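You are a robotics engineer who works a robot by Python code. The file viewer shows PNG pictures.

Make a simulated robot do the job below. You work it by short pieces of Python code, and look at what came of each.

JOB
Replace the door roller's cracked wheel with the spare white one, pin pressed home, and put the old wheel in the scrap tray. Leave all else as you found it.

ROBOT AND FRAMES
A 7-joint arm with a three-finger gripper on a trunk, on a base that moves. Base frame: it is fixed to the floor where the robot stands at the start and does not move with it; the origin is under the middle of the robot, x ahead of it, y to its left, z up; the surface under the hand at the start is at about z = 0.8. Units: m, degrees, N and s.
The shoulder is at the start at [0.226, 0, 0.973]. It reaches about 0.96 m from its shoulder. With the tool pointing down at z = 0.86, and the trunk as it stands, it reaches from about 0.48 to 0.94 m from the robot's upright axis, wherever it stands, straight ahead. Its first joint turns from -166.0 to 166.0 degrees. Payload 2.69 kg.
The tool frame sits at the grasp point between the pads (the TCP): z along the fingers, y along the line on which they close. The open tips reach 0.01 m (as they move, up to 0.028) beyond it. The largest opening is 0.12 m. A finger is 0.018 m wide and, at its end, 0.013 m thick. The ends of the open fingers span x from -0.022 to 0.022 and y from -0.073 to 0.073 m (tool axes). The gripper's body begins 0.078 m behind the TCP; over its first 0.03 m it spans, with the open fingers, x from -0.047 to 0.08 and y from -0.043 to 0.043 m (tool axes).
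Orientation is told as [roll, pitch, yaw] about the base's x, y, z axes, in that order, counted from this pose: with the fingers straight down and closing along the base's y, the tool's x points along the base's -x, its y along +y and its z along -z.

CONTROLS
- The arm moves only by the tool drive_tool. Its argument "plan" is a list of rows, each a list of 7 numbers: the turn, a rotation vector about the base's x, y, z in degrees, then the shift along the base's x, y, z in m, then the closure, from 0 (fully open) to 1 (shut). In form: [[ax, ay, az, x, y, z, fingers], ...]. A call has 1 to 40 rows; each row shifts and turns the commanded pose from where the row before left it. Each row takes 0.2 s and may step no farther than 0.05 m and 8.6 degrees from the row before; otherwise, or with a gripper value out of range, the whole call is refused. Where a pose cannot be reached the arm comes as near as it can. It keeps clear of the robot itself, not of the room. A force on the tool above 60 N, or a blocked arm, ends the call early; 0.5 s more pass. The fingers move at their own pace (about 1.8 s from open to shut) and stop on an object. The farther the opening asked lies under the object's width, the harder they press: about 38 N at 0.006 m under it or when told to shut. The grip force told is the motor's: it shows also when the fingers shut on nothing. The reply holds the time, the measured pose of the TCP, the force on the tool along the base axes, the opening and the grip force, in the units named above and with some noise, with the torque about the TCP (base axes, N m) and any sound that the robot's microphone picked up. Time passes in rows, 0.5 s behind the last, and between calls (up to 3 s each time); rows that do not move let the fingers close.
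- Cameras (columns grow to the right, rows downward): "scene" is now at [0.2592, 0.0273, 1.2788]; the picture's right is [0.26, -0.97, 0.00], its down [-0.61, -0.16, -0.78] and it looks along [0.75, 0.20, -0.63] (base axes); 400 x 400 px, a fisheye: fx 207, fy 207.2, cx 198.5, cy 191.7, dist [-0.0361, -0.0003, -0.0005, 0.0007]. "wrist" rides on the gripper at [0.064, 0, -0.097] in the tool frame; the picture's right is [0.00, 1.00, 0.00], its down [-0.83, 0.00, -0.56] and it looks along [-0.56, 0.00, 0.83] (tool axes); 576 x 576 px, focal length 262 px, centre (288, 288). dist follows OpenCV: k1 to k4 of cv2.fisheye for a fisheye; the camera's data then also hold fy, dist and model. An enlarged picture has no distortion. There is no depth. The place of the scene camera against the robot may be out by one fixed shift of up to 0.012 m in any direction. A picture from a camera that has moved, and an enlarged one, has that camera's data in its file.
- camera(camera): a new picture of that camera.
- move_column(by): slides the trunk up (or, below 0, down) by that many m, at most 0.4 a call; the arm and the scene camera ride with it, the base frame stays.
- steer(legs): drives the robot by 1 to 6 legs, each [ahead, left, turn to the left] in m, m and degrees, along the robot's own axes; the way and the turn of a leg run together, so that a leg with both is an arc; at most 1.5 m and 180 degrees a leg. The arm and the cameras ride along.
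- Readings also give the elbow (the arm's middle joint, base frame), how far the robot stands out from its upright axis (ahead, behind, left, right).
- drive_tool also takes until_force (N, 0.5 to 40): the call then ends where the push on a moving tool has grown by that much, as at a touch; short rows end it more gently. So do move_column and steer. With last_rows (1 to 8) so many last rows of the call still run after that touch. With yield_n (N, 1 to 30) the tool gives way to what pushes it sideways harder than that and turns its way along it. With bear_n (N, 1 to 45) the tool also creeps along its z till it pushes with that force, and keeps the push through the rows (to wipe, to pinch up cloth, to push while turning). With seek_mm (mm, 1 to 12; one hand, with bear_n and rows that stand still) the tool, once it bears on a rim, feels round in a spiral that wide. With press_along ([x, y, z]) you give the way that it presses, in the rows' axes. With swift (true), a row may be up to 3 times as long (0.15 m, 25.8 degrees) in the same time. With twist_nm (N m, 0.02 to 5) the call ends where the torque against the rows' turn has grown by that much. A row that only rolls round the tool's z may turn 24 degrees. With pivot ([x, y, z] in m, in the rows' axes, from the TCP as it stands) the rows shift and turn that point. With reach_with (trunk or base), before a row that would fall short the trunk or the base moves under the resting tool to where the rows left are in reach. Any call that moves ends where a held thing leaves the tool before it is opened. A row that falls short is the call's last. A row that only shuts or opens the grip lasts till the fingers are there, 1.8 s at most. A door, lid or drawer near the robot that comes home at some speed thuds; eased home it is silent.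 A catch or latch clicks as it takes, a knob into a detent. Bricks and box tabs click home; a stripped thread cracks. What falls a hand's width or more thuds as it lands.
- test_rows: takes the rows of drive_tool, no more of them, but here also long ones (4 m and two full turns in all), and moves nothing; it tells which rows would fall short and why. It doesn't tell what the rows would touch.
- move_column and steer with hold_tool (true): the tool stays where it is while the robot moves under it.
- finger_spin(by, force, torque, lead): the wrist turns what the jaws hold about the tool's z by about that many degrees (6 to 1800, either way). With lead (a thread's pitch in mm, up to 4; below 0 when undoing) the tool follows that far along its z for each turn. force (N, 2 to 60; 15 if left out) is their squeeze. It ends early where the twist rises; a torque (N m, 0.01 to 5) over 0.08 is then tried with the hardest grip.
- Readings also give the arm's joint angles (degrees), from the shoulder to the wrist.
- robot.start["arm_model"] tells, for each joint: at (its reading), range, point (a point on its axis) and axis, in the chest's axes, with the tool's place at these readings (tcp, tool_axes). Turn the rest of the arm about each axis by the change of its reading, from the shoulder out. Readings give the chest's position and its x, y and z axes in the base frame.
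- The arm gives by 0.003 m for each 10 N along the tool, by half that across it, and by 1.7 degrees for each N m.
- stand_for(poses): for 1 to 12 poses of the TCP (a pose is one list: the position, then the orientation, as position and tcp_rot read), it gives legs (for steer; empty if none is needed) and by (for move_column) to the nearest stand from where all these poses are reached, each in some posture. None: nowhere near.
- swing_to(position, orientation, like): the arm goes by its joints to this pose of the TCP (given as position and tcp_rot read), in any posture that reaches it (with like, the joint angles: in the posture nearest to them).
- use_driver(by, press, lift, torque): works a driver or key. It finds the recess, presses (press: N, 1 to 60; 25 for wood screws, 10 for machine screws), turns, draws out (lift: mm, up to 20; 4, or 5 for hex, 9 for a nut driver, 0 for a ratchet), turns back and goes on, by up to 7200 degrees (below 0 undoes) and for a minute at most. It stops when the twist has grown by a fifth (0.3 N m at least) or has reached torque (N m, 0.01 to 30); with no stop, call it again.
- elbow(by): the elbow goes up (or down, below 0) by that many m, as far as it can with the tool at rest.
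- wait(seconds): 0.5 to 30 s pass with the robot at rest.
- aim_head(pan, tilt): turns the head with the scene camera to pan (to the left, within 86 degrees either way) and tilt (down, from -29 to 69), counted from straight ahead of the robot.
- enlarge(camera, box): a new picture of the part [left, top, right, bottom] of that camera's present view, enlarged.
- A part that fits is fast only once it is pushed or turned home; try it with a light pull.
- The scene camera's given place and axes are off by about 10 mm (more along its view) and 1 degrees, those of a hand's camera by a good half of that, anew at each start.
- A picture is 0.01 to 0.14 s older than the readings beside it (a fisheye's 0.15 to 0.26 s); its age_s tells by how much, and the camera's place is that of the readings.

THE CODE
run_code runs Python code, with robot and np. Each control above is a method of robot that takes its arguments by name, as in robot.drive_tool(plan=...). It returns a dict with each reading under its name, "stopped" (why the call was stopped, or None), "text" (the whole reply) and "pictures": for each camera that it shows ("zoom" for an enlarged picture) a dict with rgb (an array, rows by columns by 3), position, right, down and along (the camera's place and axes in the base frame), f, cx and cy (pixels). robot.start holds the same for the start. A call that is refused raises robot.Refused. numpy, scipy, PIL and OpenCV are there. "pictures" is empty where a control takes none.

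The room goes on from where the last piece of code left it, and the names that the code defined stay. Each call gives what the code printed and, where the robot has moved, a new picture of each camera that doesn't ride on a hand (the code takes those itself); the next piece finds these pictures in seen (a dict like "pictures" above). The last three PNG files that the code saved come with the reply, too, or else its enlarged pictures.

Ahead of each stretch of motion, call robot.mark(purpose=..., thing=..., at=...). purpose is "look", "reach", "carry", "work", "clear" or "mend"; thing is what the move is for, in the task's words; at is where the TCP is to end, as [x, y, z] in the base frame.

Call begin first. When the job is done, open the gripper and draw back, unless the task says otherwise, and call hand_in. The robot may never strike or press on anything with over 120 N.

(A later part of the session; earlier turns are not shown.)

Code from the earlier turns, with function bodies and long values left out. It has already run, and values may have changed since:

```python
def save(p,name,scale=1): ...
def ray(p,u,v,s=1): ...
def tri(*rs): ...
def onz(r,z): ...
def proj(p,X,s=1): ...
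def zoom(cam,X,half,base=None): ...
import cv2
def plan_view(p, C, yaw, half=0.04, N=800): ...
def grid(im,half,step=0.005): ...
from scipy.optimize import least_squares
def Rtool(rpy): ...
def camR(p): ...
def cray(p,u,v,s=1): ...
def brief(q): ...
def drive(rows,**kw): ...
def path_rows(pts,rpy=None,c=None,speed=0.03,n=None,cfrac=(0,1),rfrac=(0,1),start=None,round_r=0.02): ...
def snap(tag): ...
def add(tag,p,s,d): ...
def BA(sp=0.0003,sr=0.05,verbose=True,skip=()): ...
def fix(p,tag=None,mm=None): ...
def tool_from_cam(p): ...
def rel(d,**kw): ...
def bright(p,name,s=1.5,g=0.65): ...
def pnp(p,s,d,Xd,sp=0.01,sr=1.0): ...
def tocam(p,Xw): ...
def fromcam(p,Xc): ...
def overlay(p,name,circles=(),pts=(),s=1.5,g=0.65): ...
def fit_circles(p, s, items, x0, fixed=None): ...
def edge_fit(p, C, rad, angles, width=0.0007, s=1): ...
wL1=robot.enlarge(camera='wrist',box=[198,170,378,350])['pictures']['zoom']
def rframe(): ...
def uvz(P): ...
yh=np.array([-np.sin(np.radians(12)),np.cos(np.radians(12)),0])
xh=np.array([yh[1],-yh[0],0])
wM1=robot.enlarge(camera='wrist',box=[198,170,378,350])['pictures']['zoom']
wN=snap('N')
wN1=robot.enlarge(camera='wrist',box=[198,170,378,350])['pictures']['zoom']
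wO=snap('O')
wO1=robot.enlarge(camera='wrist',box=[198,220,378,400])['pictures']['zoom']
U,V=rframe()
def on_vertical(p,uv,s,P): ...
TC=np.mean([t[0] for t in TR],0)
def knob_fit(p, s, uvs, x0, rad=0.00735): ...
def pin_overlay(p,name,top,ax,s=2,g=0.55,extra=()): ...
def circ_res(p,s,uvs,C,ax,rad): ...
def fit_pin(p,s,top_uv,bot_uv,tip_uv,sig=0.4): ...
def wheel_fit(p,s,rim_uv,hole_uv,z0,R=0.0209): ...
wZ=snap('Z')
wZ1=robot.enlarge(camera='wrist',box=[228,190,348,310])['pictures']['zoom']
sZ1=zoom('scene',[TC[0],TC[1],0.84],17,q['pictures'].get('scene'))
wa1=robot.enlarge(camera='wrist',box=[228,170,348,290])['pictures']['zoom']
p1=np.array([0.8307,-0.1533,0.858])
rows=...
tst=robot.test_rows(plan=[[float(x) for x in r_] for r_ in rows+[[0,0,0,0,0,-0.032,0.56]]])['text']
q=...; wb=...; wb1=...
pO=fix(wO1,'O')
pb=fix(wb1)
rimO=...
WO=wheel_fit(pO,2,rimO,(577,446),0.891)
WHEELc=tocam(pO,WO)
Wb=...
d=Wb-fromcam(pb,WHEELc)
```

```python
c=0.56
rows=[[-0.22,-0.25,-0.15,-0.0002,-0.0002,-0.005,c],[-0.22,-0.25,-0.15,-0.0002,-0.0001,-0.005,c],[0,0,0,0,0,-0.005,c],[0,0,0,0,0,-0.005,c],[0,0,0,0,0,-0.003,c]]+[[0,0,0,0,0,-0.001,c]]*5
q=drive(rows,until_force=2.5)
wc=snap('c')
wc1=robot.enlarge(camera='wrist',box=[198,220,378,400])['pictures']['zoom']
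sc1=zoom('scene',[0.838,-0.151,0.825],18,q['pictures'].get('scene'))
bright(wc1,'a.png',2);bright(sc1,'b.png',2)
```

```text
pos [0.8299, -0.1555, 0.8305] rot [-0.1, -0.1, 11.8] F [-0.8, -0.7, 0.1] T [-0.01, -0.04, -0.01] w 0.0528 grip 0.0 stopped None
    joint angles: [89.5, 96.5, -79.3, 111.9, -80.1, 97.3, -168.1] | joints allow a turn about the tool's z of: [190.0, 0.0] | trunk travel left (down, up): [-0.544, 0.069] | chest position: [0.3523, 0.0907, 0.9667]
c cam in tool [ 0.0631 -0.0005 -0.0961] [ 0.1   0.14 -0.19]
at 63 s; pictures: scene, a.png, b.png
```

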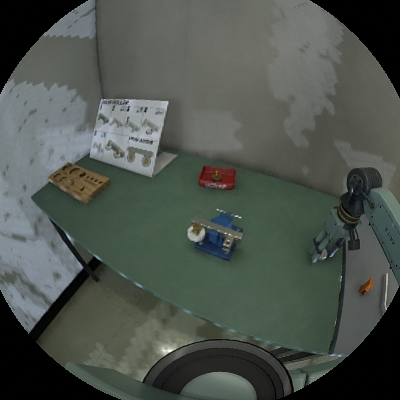

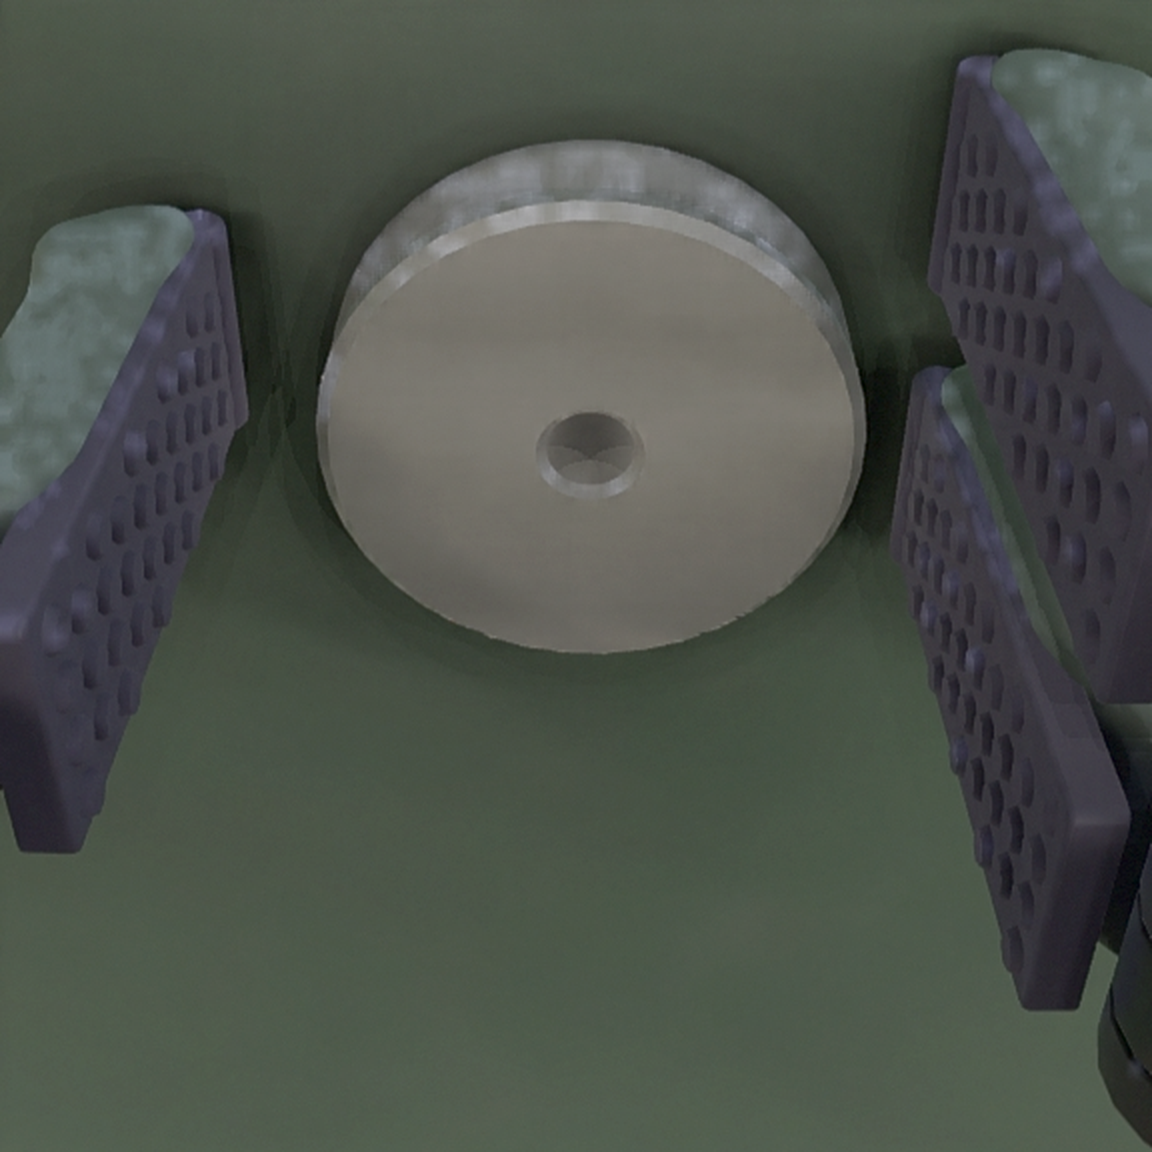

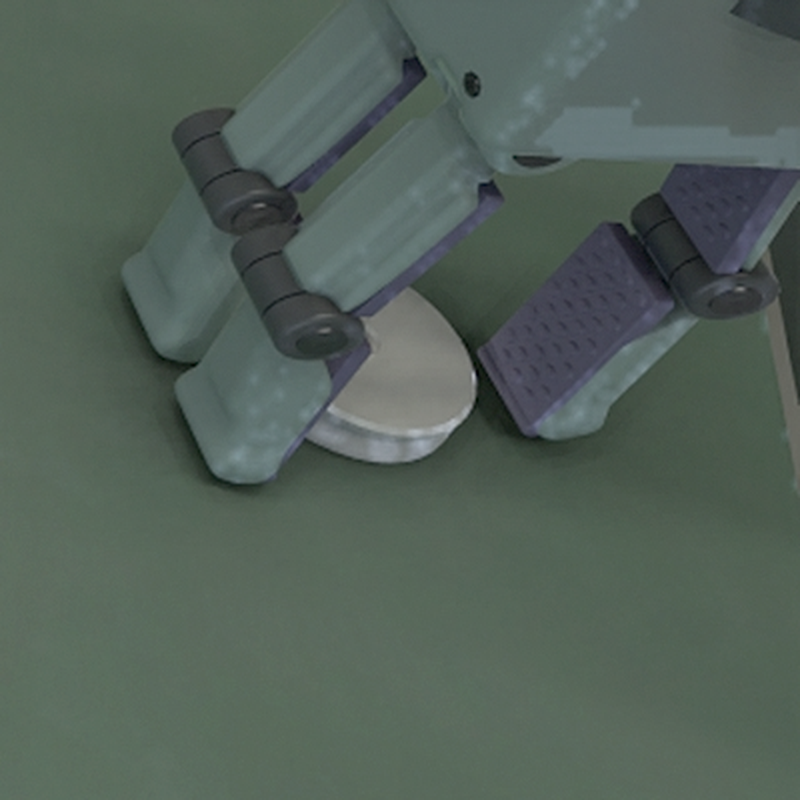

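```python
d=0.0005*xh+0.0009*yh
q=drive([[0,0,0,d[0],d[1],0,0.6],[0,0,0,0,0,0,0.8],[0,0,0,0,0,0,0.8],[0,0,0,0,0,0,0.8]])
wd=snap('d')
wd1=robot.enlarge(camera='wrist',box=[198,220,378,400])['pictures']['zoom']
bright(wd1,'a.png',2)
SPARE_GRASP=dict(q=q,cam=wd);print(tool_from_cam(wd))
```

```text
pos [0.8332, -0.1536, 0.8302] rot [-0.4, -0.1, 11.7] F [0.2, 0.0, 0.6] T [0.01, -0.01, -0.03] w 0.0417 grip 37.5 stopped None
    mean force: [0.4, -0.11, 0.61] | joint angles: [89.4, 96.6, -79.4, 112.0, -80.3, 97.3, -167.8] | joints allow a turn about the tool's z of: [190.0, 0.0] | trunk travel left (down, up): [-0.544, 0.069] | chest position: [0.3523, 0.0907, 0.9667]
d cam in tool [ 0.0648 -0.0009 -0.0956] [-0.02  0.19 -0.24]
(array([ 0.83219591, -0.15441647,  0.82860002]), array([-0.37620376,  0.09149258, 11.93810349]))
at 64 s; pictures: scene, a.png
```

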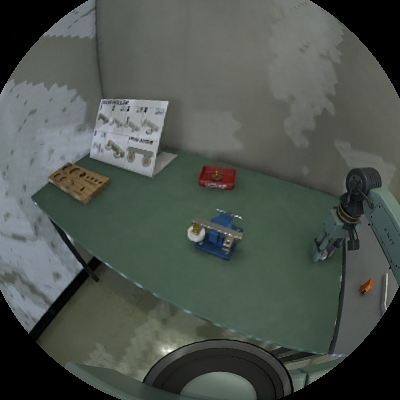

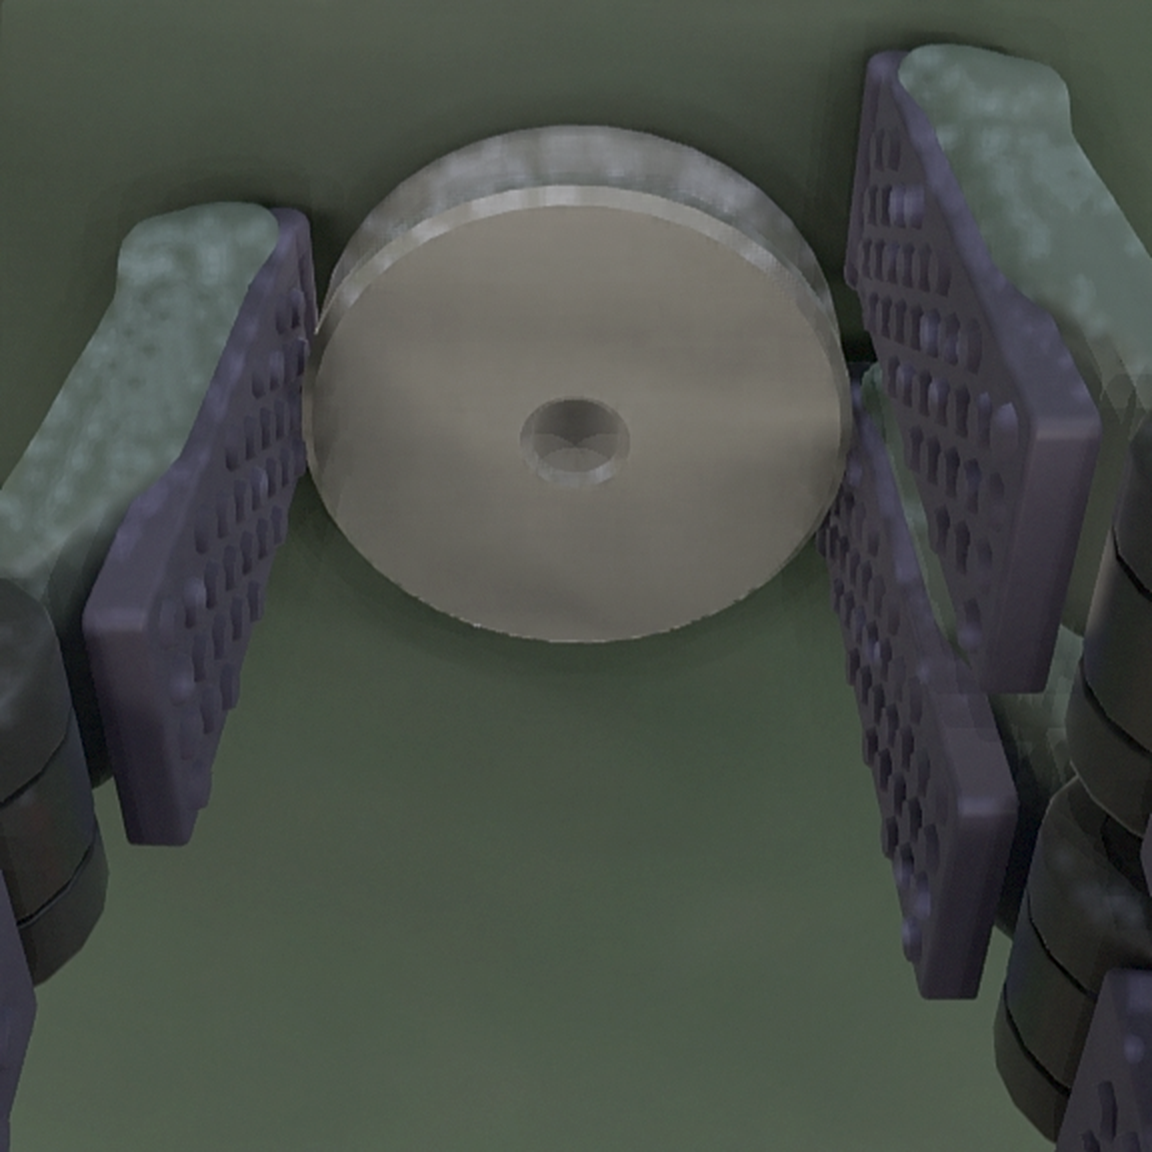

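```python
pre=np.array([0.7595,0.124,0.9005])-0.042*V
rows=path_rows([[0.828,-0.147,0.875],[0.712,0.06,0.903],[0.713,0.131,0.9005],pre],rpy=[-0.2,0.0,11.9],speed=0.032,round_r=0.035)
tst=robot.test_rows(plan=[[float(x) for x in r_] for r_ in rows])['text'];print(len(rows),pre,tst)
if tst.startswith('every'):
    robot.mark(purpose='carry',thing="spare white wheel into the fork",at=[0.7595,0.124,0.9005])
    q=drive(rows)
    we=snap('e');print(tool_from_cam(we))
    we1=robot.enlarge(camera='wrist',box=[198,220,378,400])['pictures']['zoom']
    bright(we1,'a.png',2)
```

```text
15 [0.71831595 0.13223855 0.9005    ] every row is in reach
pos [0.7186, 0.133, 0.899] rot [-0.4, -0.1, 11.7] F [0.5, -0.2, 0.7] T [0.04, -0.04, 0.01] w 0.0417 grip 38.3 stopped None
    joint angles: [68.6, 109.3, -62.9, 139.9, -57.4, 91.6, -115.3] | joints allow a turn about the tool's z of: [30.0, -70.0] | trunk travel left (down, up): [-0.55, 0.063] | chest position: [0.3533, 0.0906, 0.9737]
e cam in tool [ 0.0648 -0.0013 -0.0971] [-0.05  0.3  -0.22]
(array([0.71750788, 0.13177208, 0.89877758]), array([-0.34926401,  0.20127195, 11.92197913]))
at 67 s; pictures: scene, a.png
```

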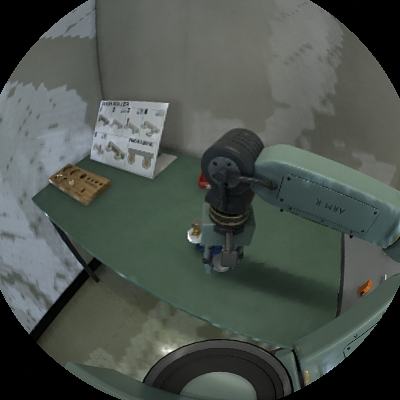

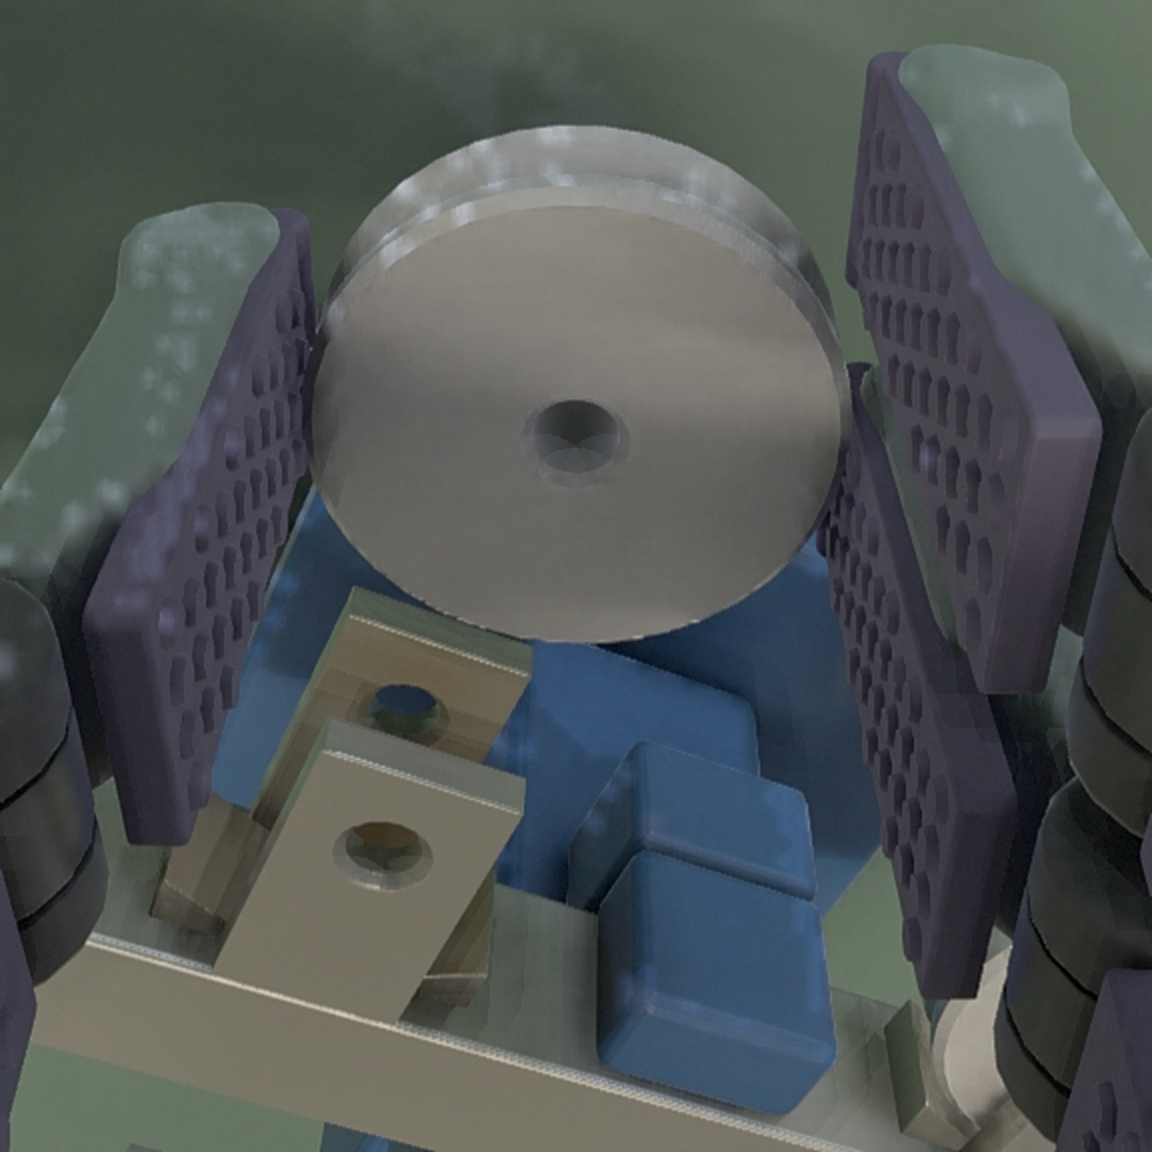

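```python
def gray(p,s=2): 
    g=cv2.cvtColor(p['rgb'],cv2.COLOR_RGB2GRAY).astype(np.float32)
    return cv2.resize(g,None,fx=s,fy=s,interpolation=cv2.INTER_CUBIC)
def match(pa,uva,pb,uvb,h=16,srch=8,s=2):
    A=gray(pa,s);B=gray(pb,s);ua,va=[int(round(x)) for x in uva];ub,vb=[int(round(x)) for x in uvb]
    T=A[va-h:va+h+1,ua-h:ua+h+1];S_=B[vb-h-srch:vb+h+srch+1,ub-h-srch:ub+h+srch+1]
    Rm=cv2.matchTemplate(S_,T,cv2.TM_CCOEFF_NORMED);_,mx,_,(i,j)=cv2.minMaxLoc(Rm)
    def sub(a,b,c): return 0.5*(a-c)/(a-2*b+c)
    di=sub(*Rm[j,i-1:i+2]) if 0<i<2*srch else 0;dj=sub(*Rm[j-1:j+2,i]) if 0<j<2*srch else 0
    return (round(ub-srch+i+di+(uva[0]-ua),1),round(vb-srch+j+dj+(uva[1]-va),1)),round(mx,2)
fe={'fork_c1':((300,777),(322,750)),'fork_c2':((495,838),(523,813)),'fork_root1':((190,991),(212,969)),'hole':((359,879),(383,855)),
    'low_c1':((326,643),(347,616)),'low_c2':((504,702),(531,676)),'root2':((372,1042),(397,1022)),'vin':((462,994),(488,975)),'vout':((133,935),(151,913)),'jaw_c':((622,1028),(650,1010)),'jaw_b':((612,869),(641,850))}
dO={};de={}
for k,(a,b) in fe.items():
    uv,sc=match(wO1,a,we1,b);print(k,uv,sc);dO[k]=a;de[k]=uv
add('O',wO1,2,{k:v for k,v in dO.items() if k not in('fork_c1','fork_c2','fork_root1','hole')});add('e',we1,2,de)
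add('N',wN1,2,{'root2':(581,1040),'vin':(679,987),'vout':(294,908)})
add('M',wM1,2,{'root2':(592,1021),'vin':(689,968),'vout':(305,888)})
add('L',wL1,2,{'root2':(584,835),'vin':(668,791),'vout':(345,720)})
m,E,X=BA(0.0007,0.07);U,V=rframe()
pO=fix(wO1,'O');pe=fix(we1,'e');pN=fix(wN1,'N')
print('cam O',uvz(pO['position']),'cam e',uvz(pe['position']),'cam N',uvz(pN['position']))
rimE=[(302,420),(320,335),(378,257),(468,205),(576,186),(688,205),(778,257),(833,335),(851,420),(818,530),(738,600),(658,632),(576,642),(478,627),(388,583),(328,510)]
WO=wheel_fit(pO,2,rimO,(577,446),0.891);We=wheel_fit(pe,2,rimE,(575,441),0.891)
print('old in O',uvz(WO),'old in N',uvz(fromcam(pN,tocam(pO,WO))),'spare now',uvz(We))
for k in ('low_c1','low_c2','fork_c1','fork_c2','vin','vout'): print(k,uvz(X[k]))
```

```text
fork_c1 (np.float32(324.1), np.float32(750.9)) 0.93
fork_c2 (np.float32(522.9), np.float32(812.8)) 0.94
fork_root1 (np.float32(210.8), np.float32(972.0)) 0.98
hole (np.float32(384.3), np.float32(856.5)) 0.93
low_c1 (np.float32(348.2), np.float32(616.4)) 0.94
low_c2 (np.float32(528.9), np.float32(677.3)) 0.91
root2 (np.float32(395.4), np.float32(1024.0)) 0.99
vin (np.float32(487.8), np.float32(975.1)) 0.92
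vout (np.float32(152.3), np.float32(914.2)) 0.94
jaw_c (np.float32(649.7), np.float32(1009.4)) 0.86
jaw_b (np.float32(638.7), np.float32(849.7)) 0.98
cost 38.8 n 125 mount t(cam) [-0.0025  0.0007  0.0005] tool [-0.0008 -0.0025  0.0001] rot [-0.83 -0.26 -0.53]
  A [-0.07 -0.27  0.21] [-0.07  0.04 -0.1 ]
  B [-0.09  0.19 -0.21] [0.04 0.   0.04]
  C [-0.17  0.38  0.41] [ 0.02 -0.04  0.02]
  D [0.28 0.39 0.33] [ 0.01 -0.01  0.  ]
  E [ 0.68 -0.83 -0.24] [-0.01 -0.01 -0.  ]
  F [-1.31 -0.81 -0.05] [-0.02  0.01  0.  ]
  G [-0.16  0.87  0.01] [0.02 0.01 0.  ]
  H [-0.44  0.62 -0.11] [0.01 0.01 0.01]
  I [-0.02 -0.29 -0.04] [-0.01  0.   -0.  ]
  L [0.46 0.31 0.46] [-0.   -0.02  0.03]
  M [ 0.53 -0.22  0.22] [ 0.   -0.02 -0.02]
  N [ 0.39  0.08 -1.36] [ 0.    0.01 -0.01]
  O [-0.13 -0.25  0.39] [-0.01 -0.01 -0.  ]
  e [-0.3  -0.21 -0.88] [-0.01  0.02  0.  ]
  big [('C', 'fork_c1', [-0.3, 0.6]), ('A', 'Rbl', [-0.9, -0.0]), ('L', 'fork_root1', [-0.2, 0.8])]
cam O [ -28.5 -114.3   98.9] cam e [ -28.3 -110.2   98.5] cam N [-28.9 -66.7  98.3]
wheel [0.7234 0.1321 0.8919] res 2.8
wheel [0.7274 0.1305 0.8909] res 3.1
old in O [  0.1 -47.2  -4.7] old in N [-0.3  0.3 -5.4] spare now [ -0.7 -43.   -5.7]
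low_c1 [ -9.1 -10.9 -15.7]
low_c2 [  9.1  -9.1 -17.6]
fork_c1 [-8.8 -9.6 -0.3]
fork_c2 [ 9.  -9.7 -0.1]
vin [15.7 16.  -4. ]
vout [-15.7  21.3  -4.3]
at 67 s; pictures: none, as the robot has not moved
```

```python
robot.mark(purpose='work',thing="spare white wheel: slide it into the fork",at=[0.7605,0.124,0.9005])
c=0.8
rows=[[0,0,0,*(V*0.004+U*0.0006+[0,0,0.0008]),c],[0,0,0,*(V*0.004),c]]+[[0,0,0,*(V*s),c] for s in (0.003,0.002,0.002,0.003,0.004,0.005,0.005,0.005,0.003,0.0015)]
print(sum(np.array(r_[3:6])@V for r_ in rows))
q=drive(rows,until_force=6)
wf=snap('f');print(tool_from_cam(wf))
wf1=robot.enlarge(camera='wrist',box=[198,170,378,350])['pictures']['zoom']
sf1=zoom('scene',[0.765,0.1274,0.89],22,q['pictures'].get('scene'))
bright(wf1,'a.png',2);bright(sf1,'b.png',2)
```

```text
0.041499999999999995
pos [0.7569, 0.1253, 0.9011] rot [-0.4, 0.0, 11.7] F [-1.7, 0.3, -3.2] T [-0.03, 0.01, 0.01] w 0.0417 grip 37.7 stopped None
    joint angles: [66.6, 108.7, -66.7, 133.7, -60.8, 93.2, -119.9] | joints allow a turn about the tool's z of: [50.0, -60.0] | trunk travel left (down, up): [-0.55, 0.063] | chest position: [0.3532, 0.0905, 0.9737]
f cam in tool [ 0.065  -0.0026 -0.0958] [-0.06  0.14 -0.2 ]
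(array([0.75611728, 0.12278321, 0.89974933]), array([-0.33841434,  0.13664808, 11.89495209]))
at 70 s; pictures: scene, a.png, b.png
```

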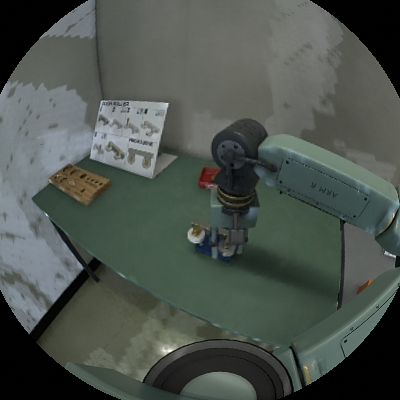

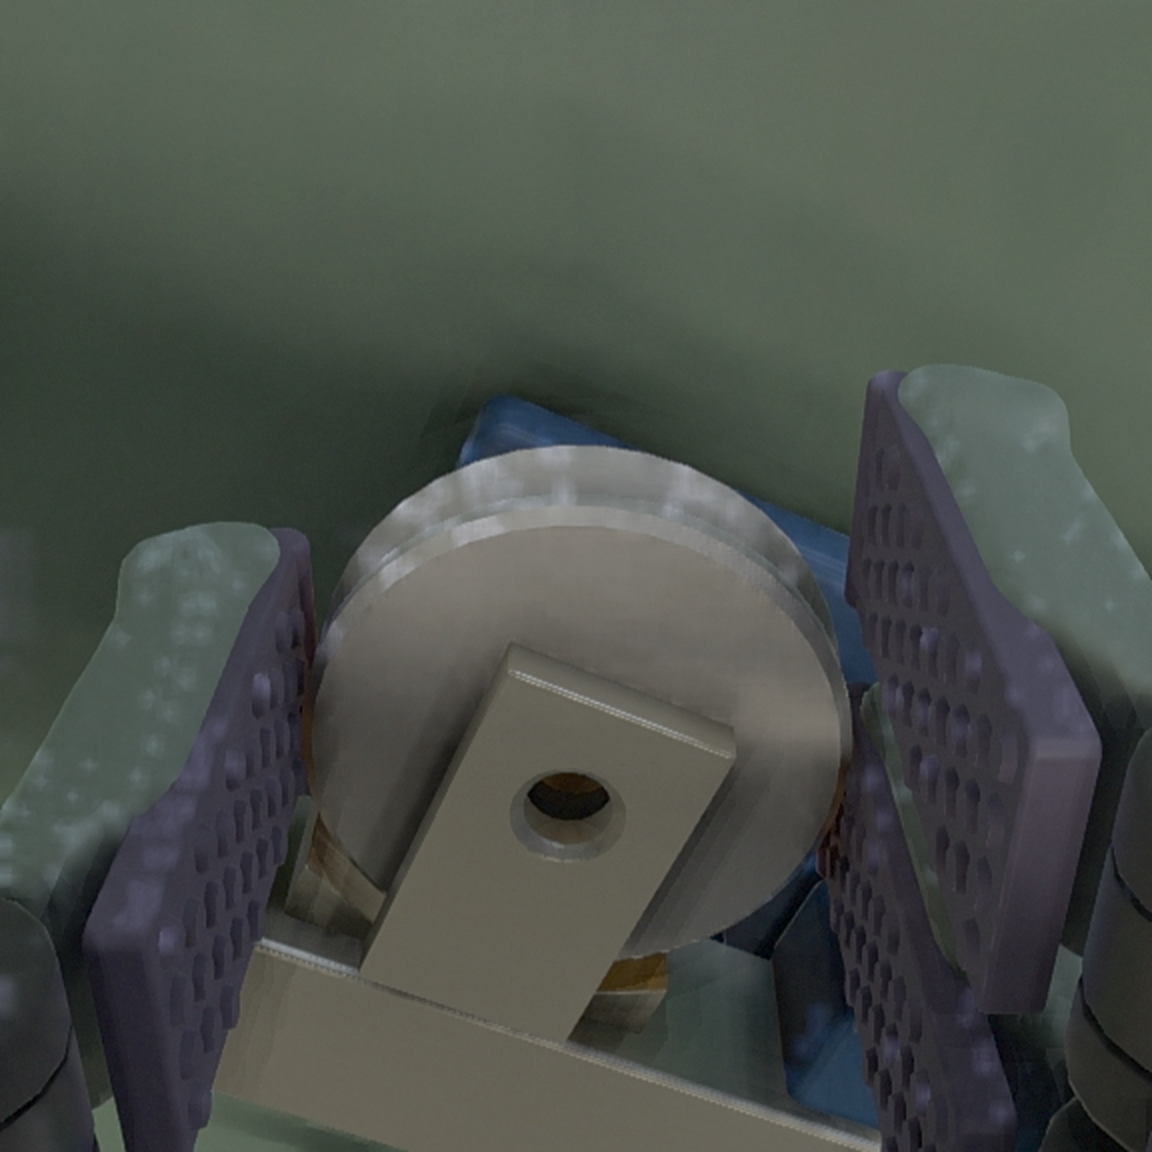

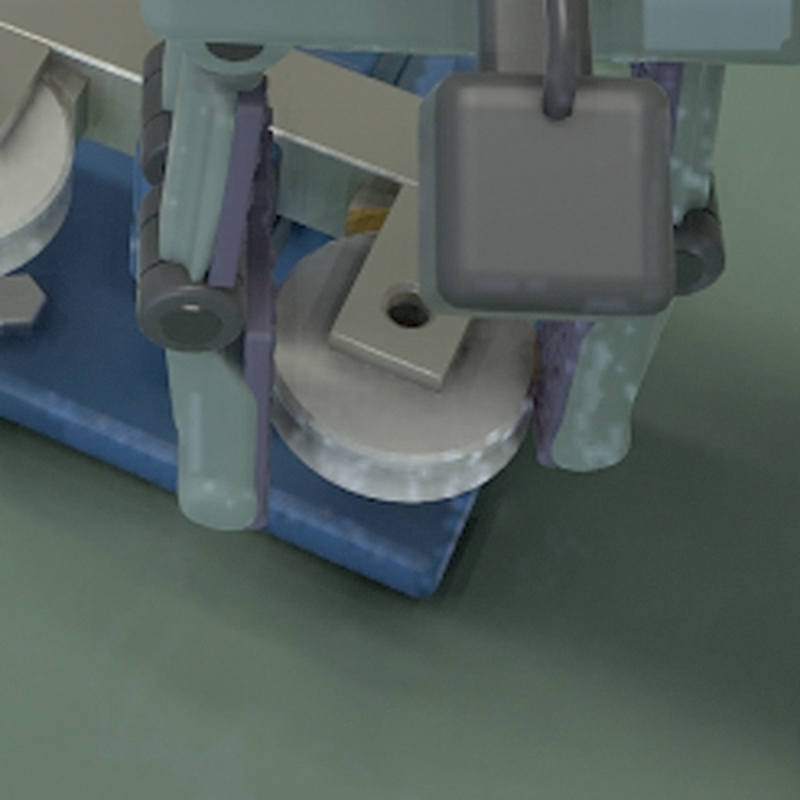

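```python
ff={'fork_c1':((522,659),(508,672)),'fork_c2':((756,749),(737,759)),'fork_root1':((366,976),(356,981)),'hole':((583,809),(568,816)),'root2':((581,1040),(568,1043)),'vin':((679,987),(666,990)),'vout':((294,908),(284,912))}
add('f',wf1,2,{k:b for k,(a,b) in ff.items()})
m,E,X=BA(0.0007,0.07,verbose=False);U,V=rframe()
pe=fix(we1,'e');pf=fix(wf1,'f');pN=fix(wN1,'N')
We=wheel_fit(pe,2,rimE,(575,441),0.891);SPc=tocam(pe,We)
print('cam f',uvz(pf['position']),'cam N',uvz(pN['position']),'spare',uvz(fromcam(pf,SPc)))
```

```text
wheel [0.727  0.1304 0.8911] res 3.2
cam f [-27.8 -69.1  99.6] cam N [-28.8 -66.6  98.2] spare [-0.2 -1.8 -4.4]
at 70 s; pictures: none, as the robot has not moved
```

```python
c=0.8
rows=[[0,0,0,*(V*0.0008+[0,0,-0.0009]),c],[0,0,0,*(V*0.0007),c],[0,0,0,*(V*0.0005),c],[0,0,0,0,0,0,c],[0,0,0,0,0,0,c]]
q=drive(rows)
wg=snap('g')
wg1=robot.enlarge(camera='wrist',box=[198,170,378,350])['pictures']['zoom']
wg2=robot.enlarge(camera='wrist',box=[240,245,336,341])['pictures']['zoom']
sg1=zoom('scene',[0.765,0.1274,0.89],17,q['pictures'].get('scene'))
bright(wg1,'a.png',2);bright(sg1,'b.png',2)
```

```text
pos [0.7595, 0.1242, 0.9001] rot [-0.4, -0.1, 11.7] F [0.1, -0.5, 0.2] T [-0.03, -0.02, 0.0] w 0.0417 grip 38.0 stopped None
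    mean force: [-0.77, 0.21, 0.25] | joint angles: [66.6, 108.5, -66.9, 133.6, -61.2, 93.1, -120.1] | joints allow a turn about the tool's z of: [50.0, -60.0] | trunk travel left (down, up): [-0.55, 0.063] | chest position: [0.3531, 0.0905, 0.9738]
g cam in tool [ 0.0634 -0.0014 -0.0956] [-0.03  0.26 -0.16]
at 71 s; pictures: scene, a.png, b.png
```

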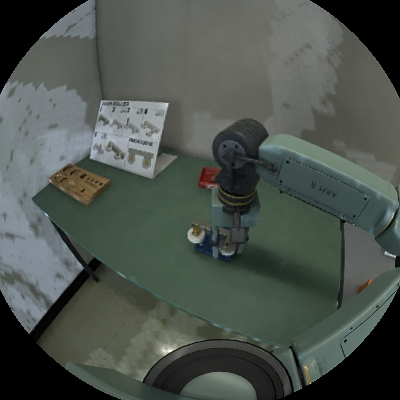

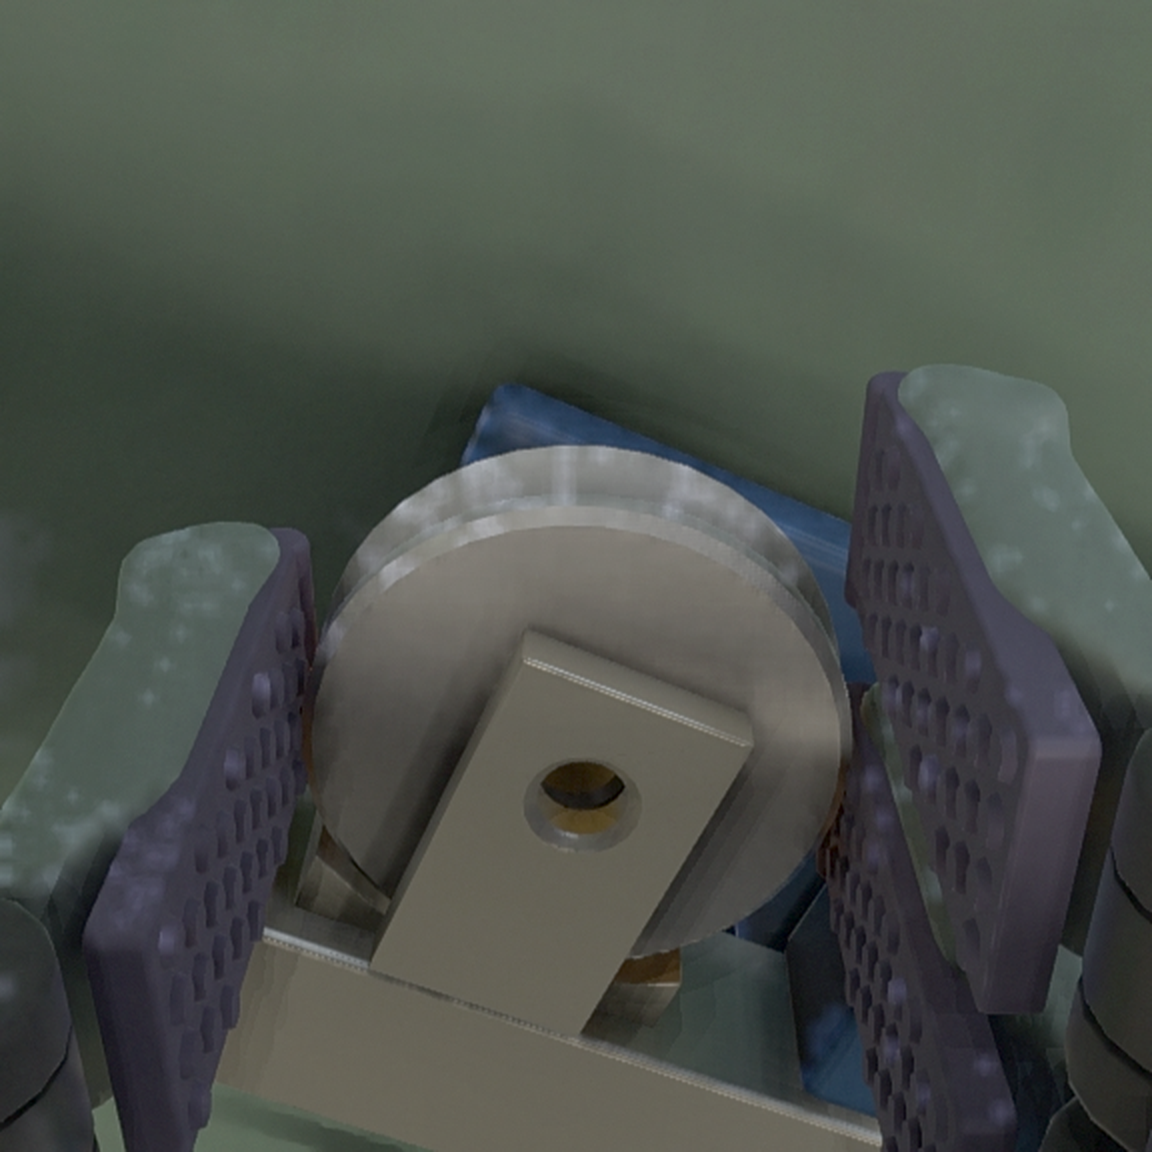

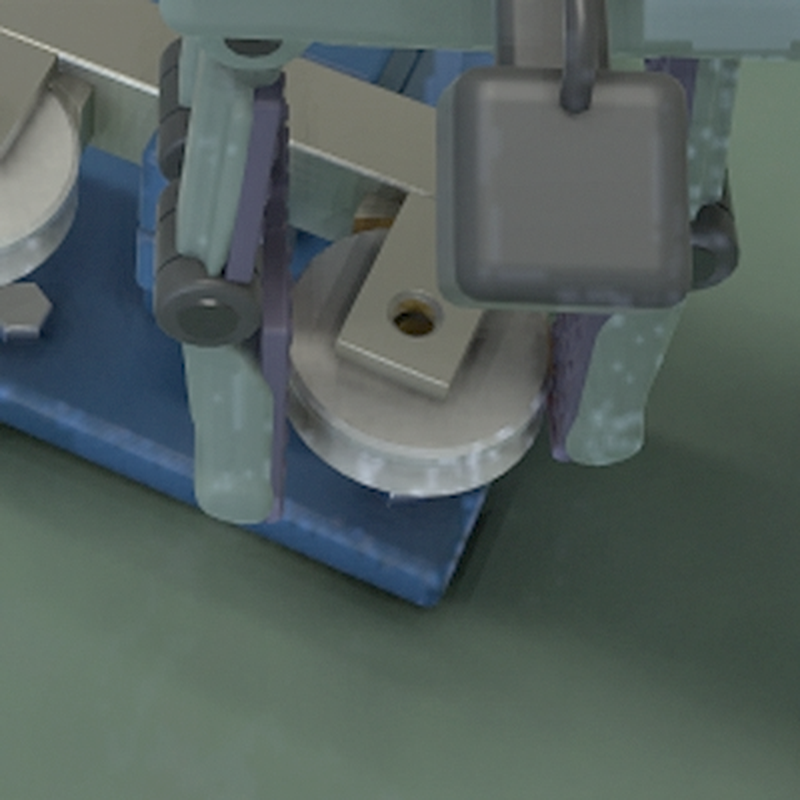

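```python
robot.mark(purpose='clear',thing="spare white wheel in the fork",at=[0.759,0.1245,0.94])
d=0.0004*yh
rows=[[0,0,0,d[0],d[1],-0.0002,0.8],[0,0,0,0,0,0,0.8],[0,0,0,0,0,0,0.575]]+[[0,0,0,0,0,dz,0.575] for dz in (0.005,0.010,0.014,0.012)]
q=drive(rows)
wh=snap('h')
wh1=robot.enlarge(camera='wrist',box=[228,190,348,310])['pictures']['zoom']
sh1=zoom('scene',[0.765,0.1274,0.89],17,q['pictures'].get('scene'))
bright(wh1,'a.png',2);bright(sh1,'b.png',2)
```

```text
pos [0.7605, 0.1241, 0.9394] rot [-0.4, -0.2, 11.7] F [0.2, -0.1, -0.5] T [0.02, -0.04, 0.0] w 0.0504 grip 0.1 stopped None
    joint angles: [66.6, 111.0, -61.9, 129.8, -56.3, 96.4, -121.2] | joints allow a turn about the tool's z of: [30.0, -60.0] | trunk travel left (down, up): [-0.55, 0.063] | chest position: [0.3531, 0.0905, 0.9737]
h cam in tool [ 0.0654  0.0004 -0.0965] [-0.1   0.36 -0.28]
at 73 s; pictures: scene, a.png, b.png
```

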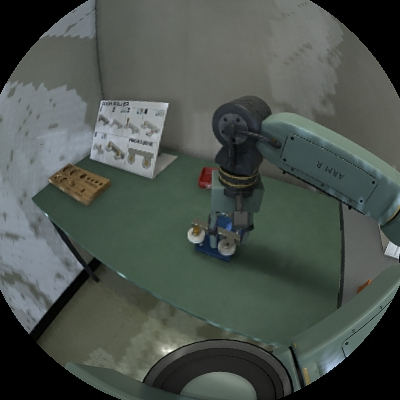

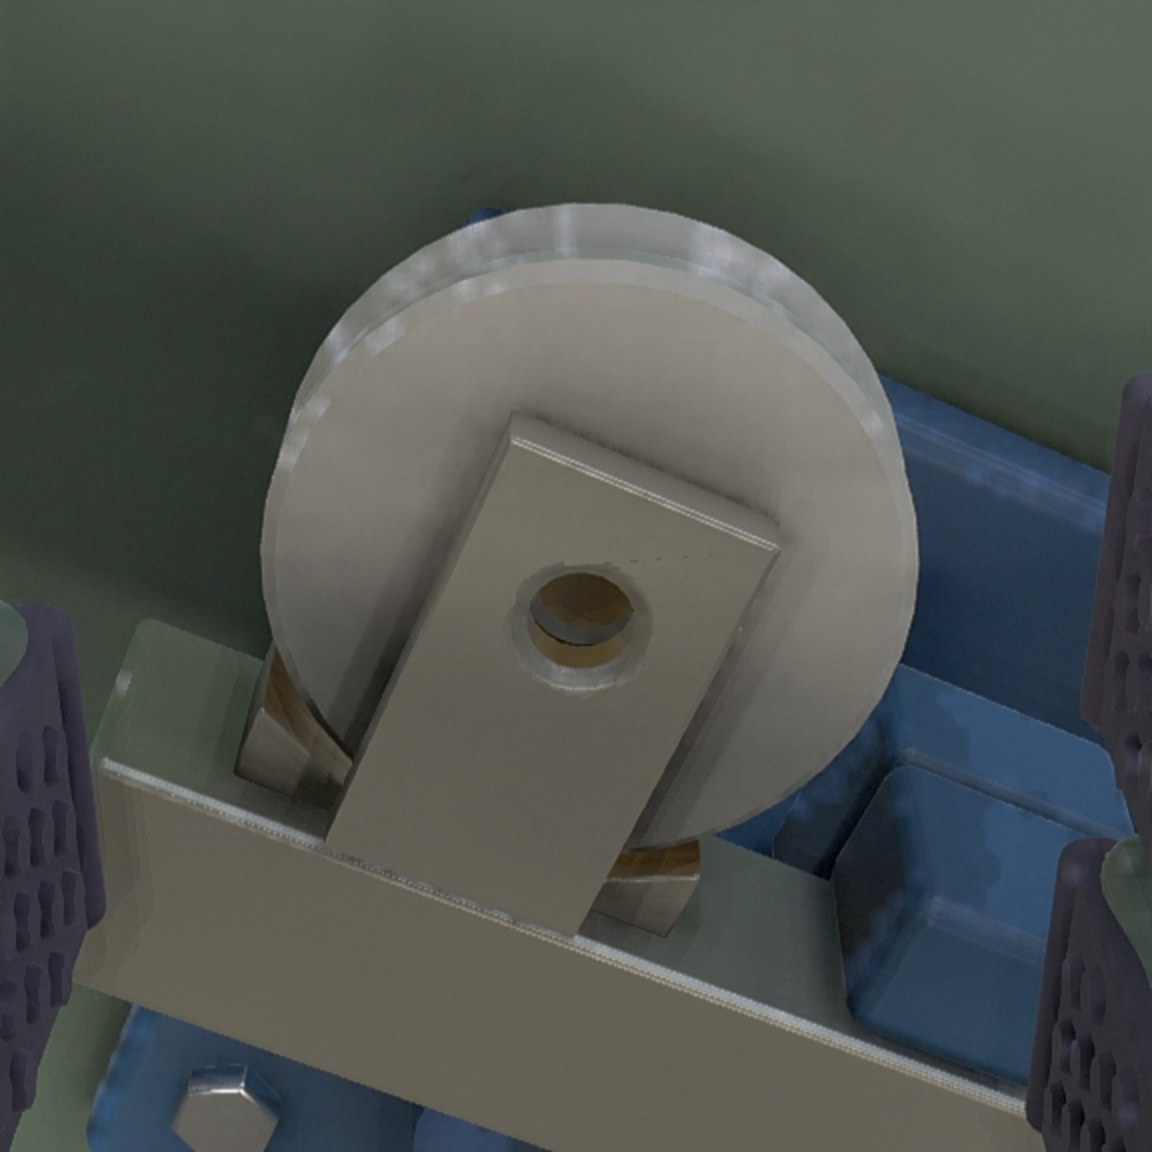

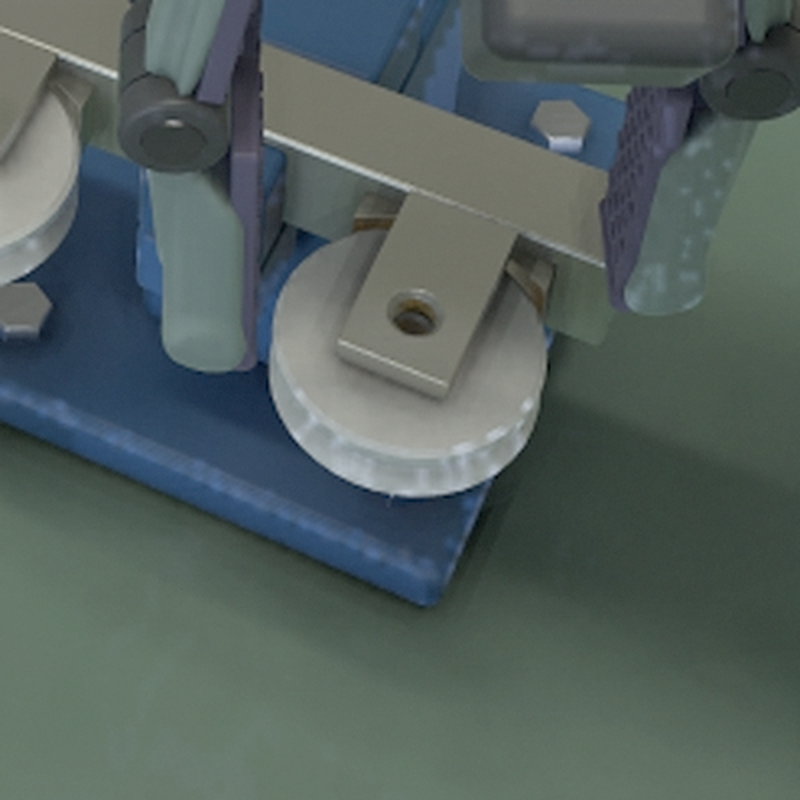

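```python
add('h',wh1,2,{'fork_c1':(509,438),'fork_c2':(781,549),'fork_root1':(324,849),'hole':(579,626),'root2':(573,937),'bar_FR':(102,765)})
m,E,X=BA(0.0007,0.07,verbose=False);U,V=rframe()
ph=fix(wh1,'h')
def centre_at(p,s,uvs,z):
    P=np.array([onz(ray(p,*uv,s),z) for uv in uvs])
    so=least_squares(lambda x:np.linalg.norm(P[:,:2]-x[:2],axis=1)-x[2],[*P[:,:2].mean(0),0.02],x_scale=0.001);return uvz([*so.x[:2],z]),round(so.x[2]*1000,2),round(np.abs(so.fun).max()*1000,2)
z=X['hole'][2]-0.006
print('spare',centre_at(ph,2,[(261,550),(275,465),(330,367),(450,283),(590,258),(720,283),(840,363),(900,460),(919,560),(890,688),(820,772),(715,832),(640,850),(300,700),(272,635)],z))
print('old (L)',centre_at(fix(wL1,'L'),2,[(360,572),(377,492),(430,428),(510,385),(592,374),(680,391),(755,437),(805,505),(820,580),(795,675),(735,740),(660,772),(385,665)],z))
```

```text
spare (array([ 0.3, -0.6, -6. ]), np.float64(20.95), np.float64(0.23))
old (L) (array([ 0.2,  0.3, -6. ]), np.float64(20.99), np.float64(0.36))
at 73 s; pictures: none, as the robot has not moved
```

```python
p1=np.array([1.1012,0.2157,0.882])
rows=path_rows([[0.77,0.127,0.965],[0.92,0.168,0.96],[p1[0],p1[1],0.925],p1],rpy=[0,0,12],c=0.77,speed=0.043,cfrac=(0.2,0.7),round_r=0.035)
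tst=robot.test_rows(plan=[[float(x) for x in r_] for r_ in rows+[[0,0,0,0,0,-0.03,0.77]]])['text'];print(len(rows),tst)
if tst.startswith('every'):
    robot.mark(purpose='reach',thing="pin, standing in the old wheel",at=[1.1012,0.2157,0.857])
    q=drive(rows)
    wi=snap('i')
    wi1=robot.enlarge(camera='wrist',box=[228,170,348,290])['pictures']['zoom']
    si1=zoom('scene',[TC[0],TC[1],0.84],17,q['pictures'].get('scene'))
    bright(wi1,'a.png',2,0.55);bright(si1,'b.png',2)
```

```text
13 every row is in reach
pos [1.0998, 0.2147, 0.8821] rot [0.0, 0.2, 11.9] F [-0.2, -0.6, 0.8] T [0.01, -0.03, -0.03] w 0.0281 grip 0.1 stopped None
    joint angles: [16.4, 104.5, -91.2, 52.9, -77.5, 98.0, -154.6] | joints allow a turn about the tool's z of: [340.0, -10.0] | trunk travel left (down, up): [-0.55, 0.063] | chest position: [0.3535, 0.0915, 0.9717]
i cam in tool [ 0.0634 -0.0007 -0.0968] [-0.05  0.2  -0.27]
at 76 s; pictures: scene, a.png, b.png
```

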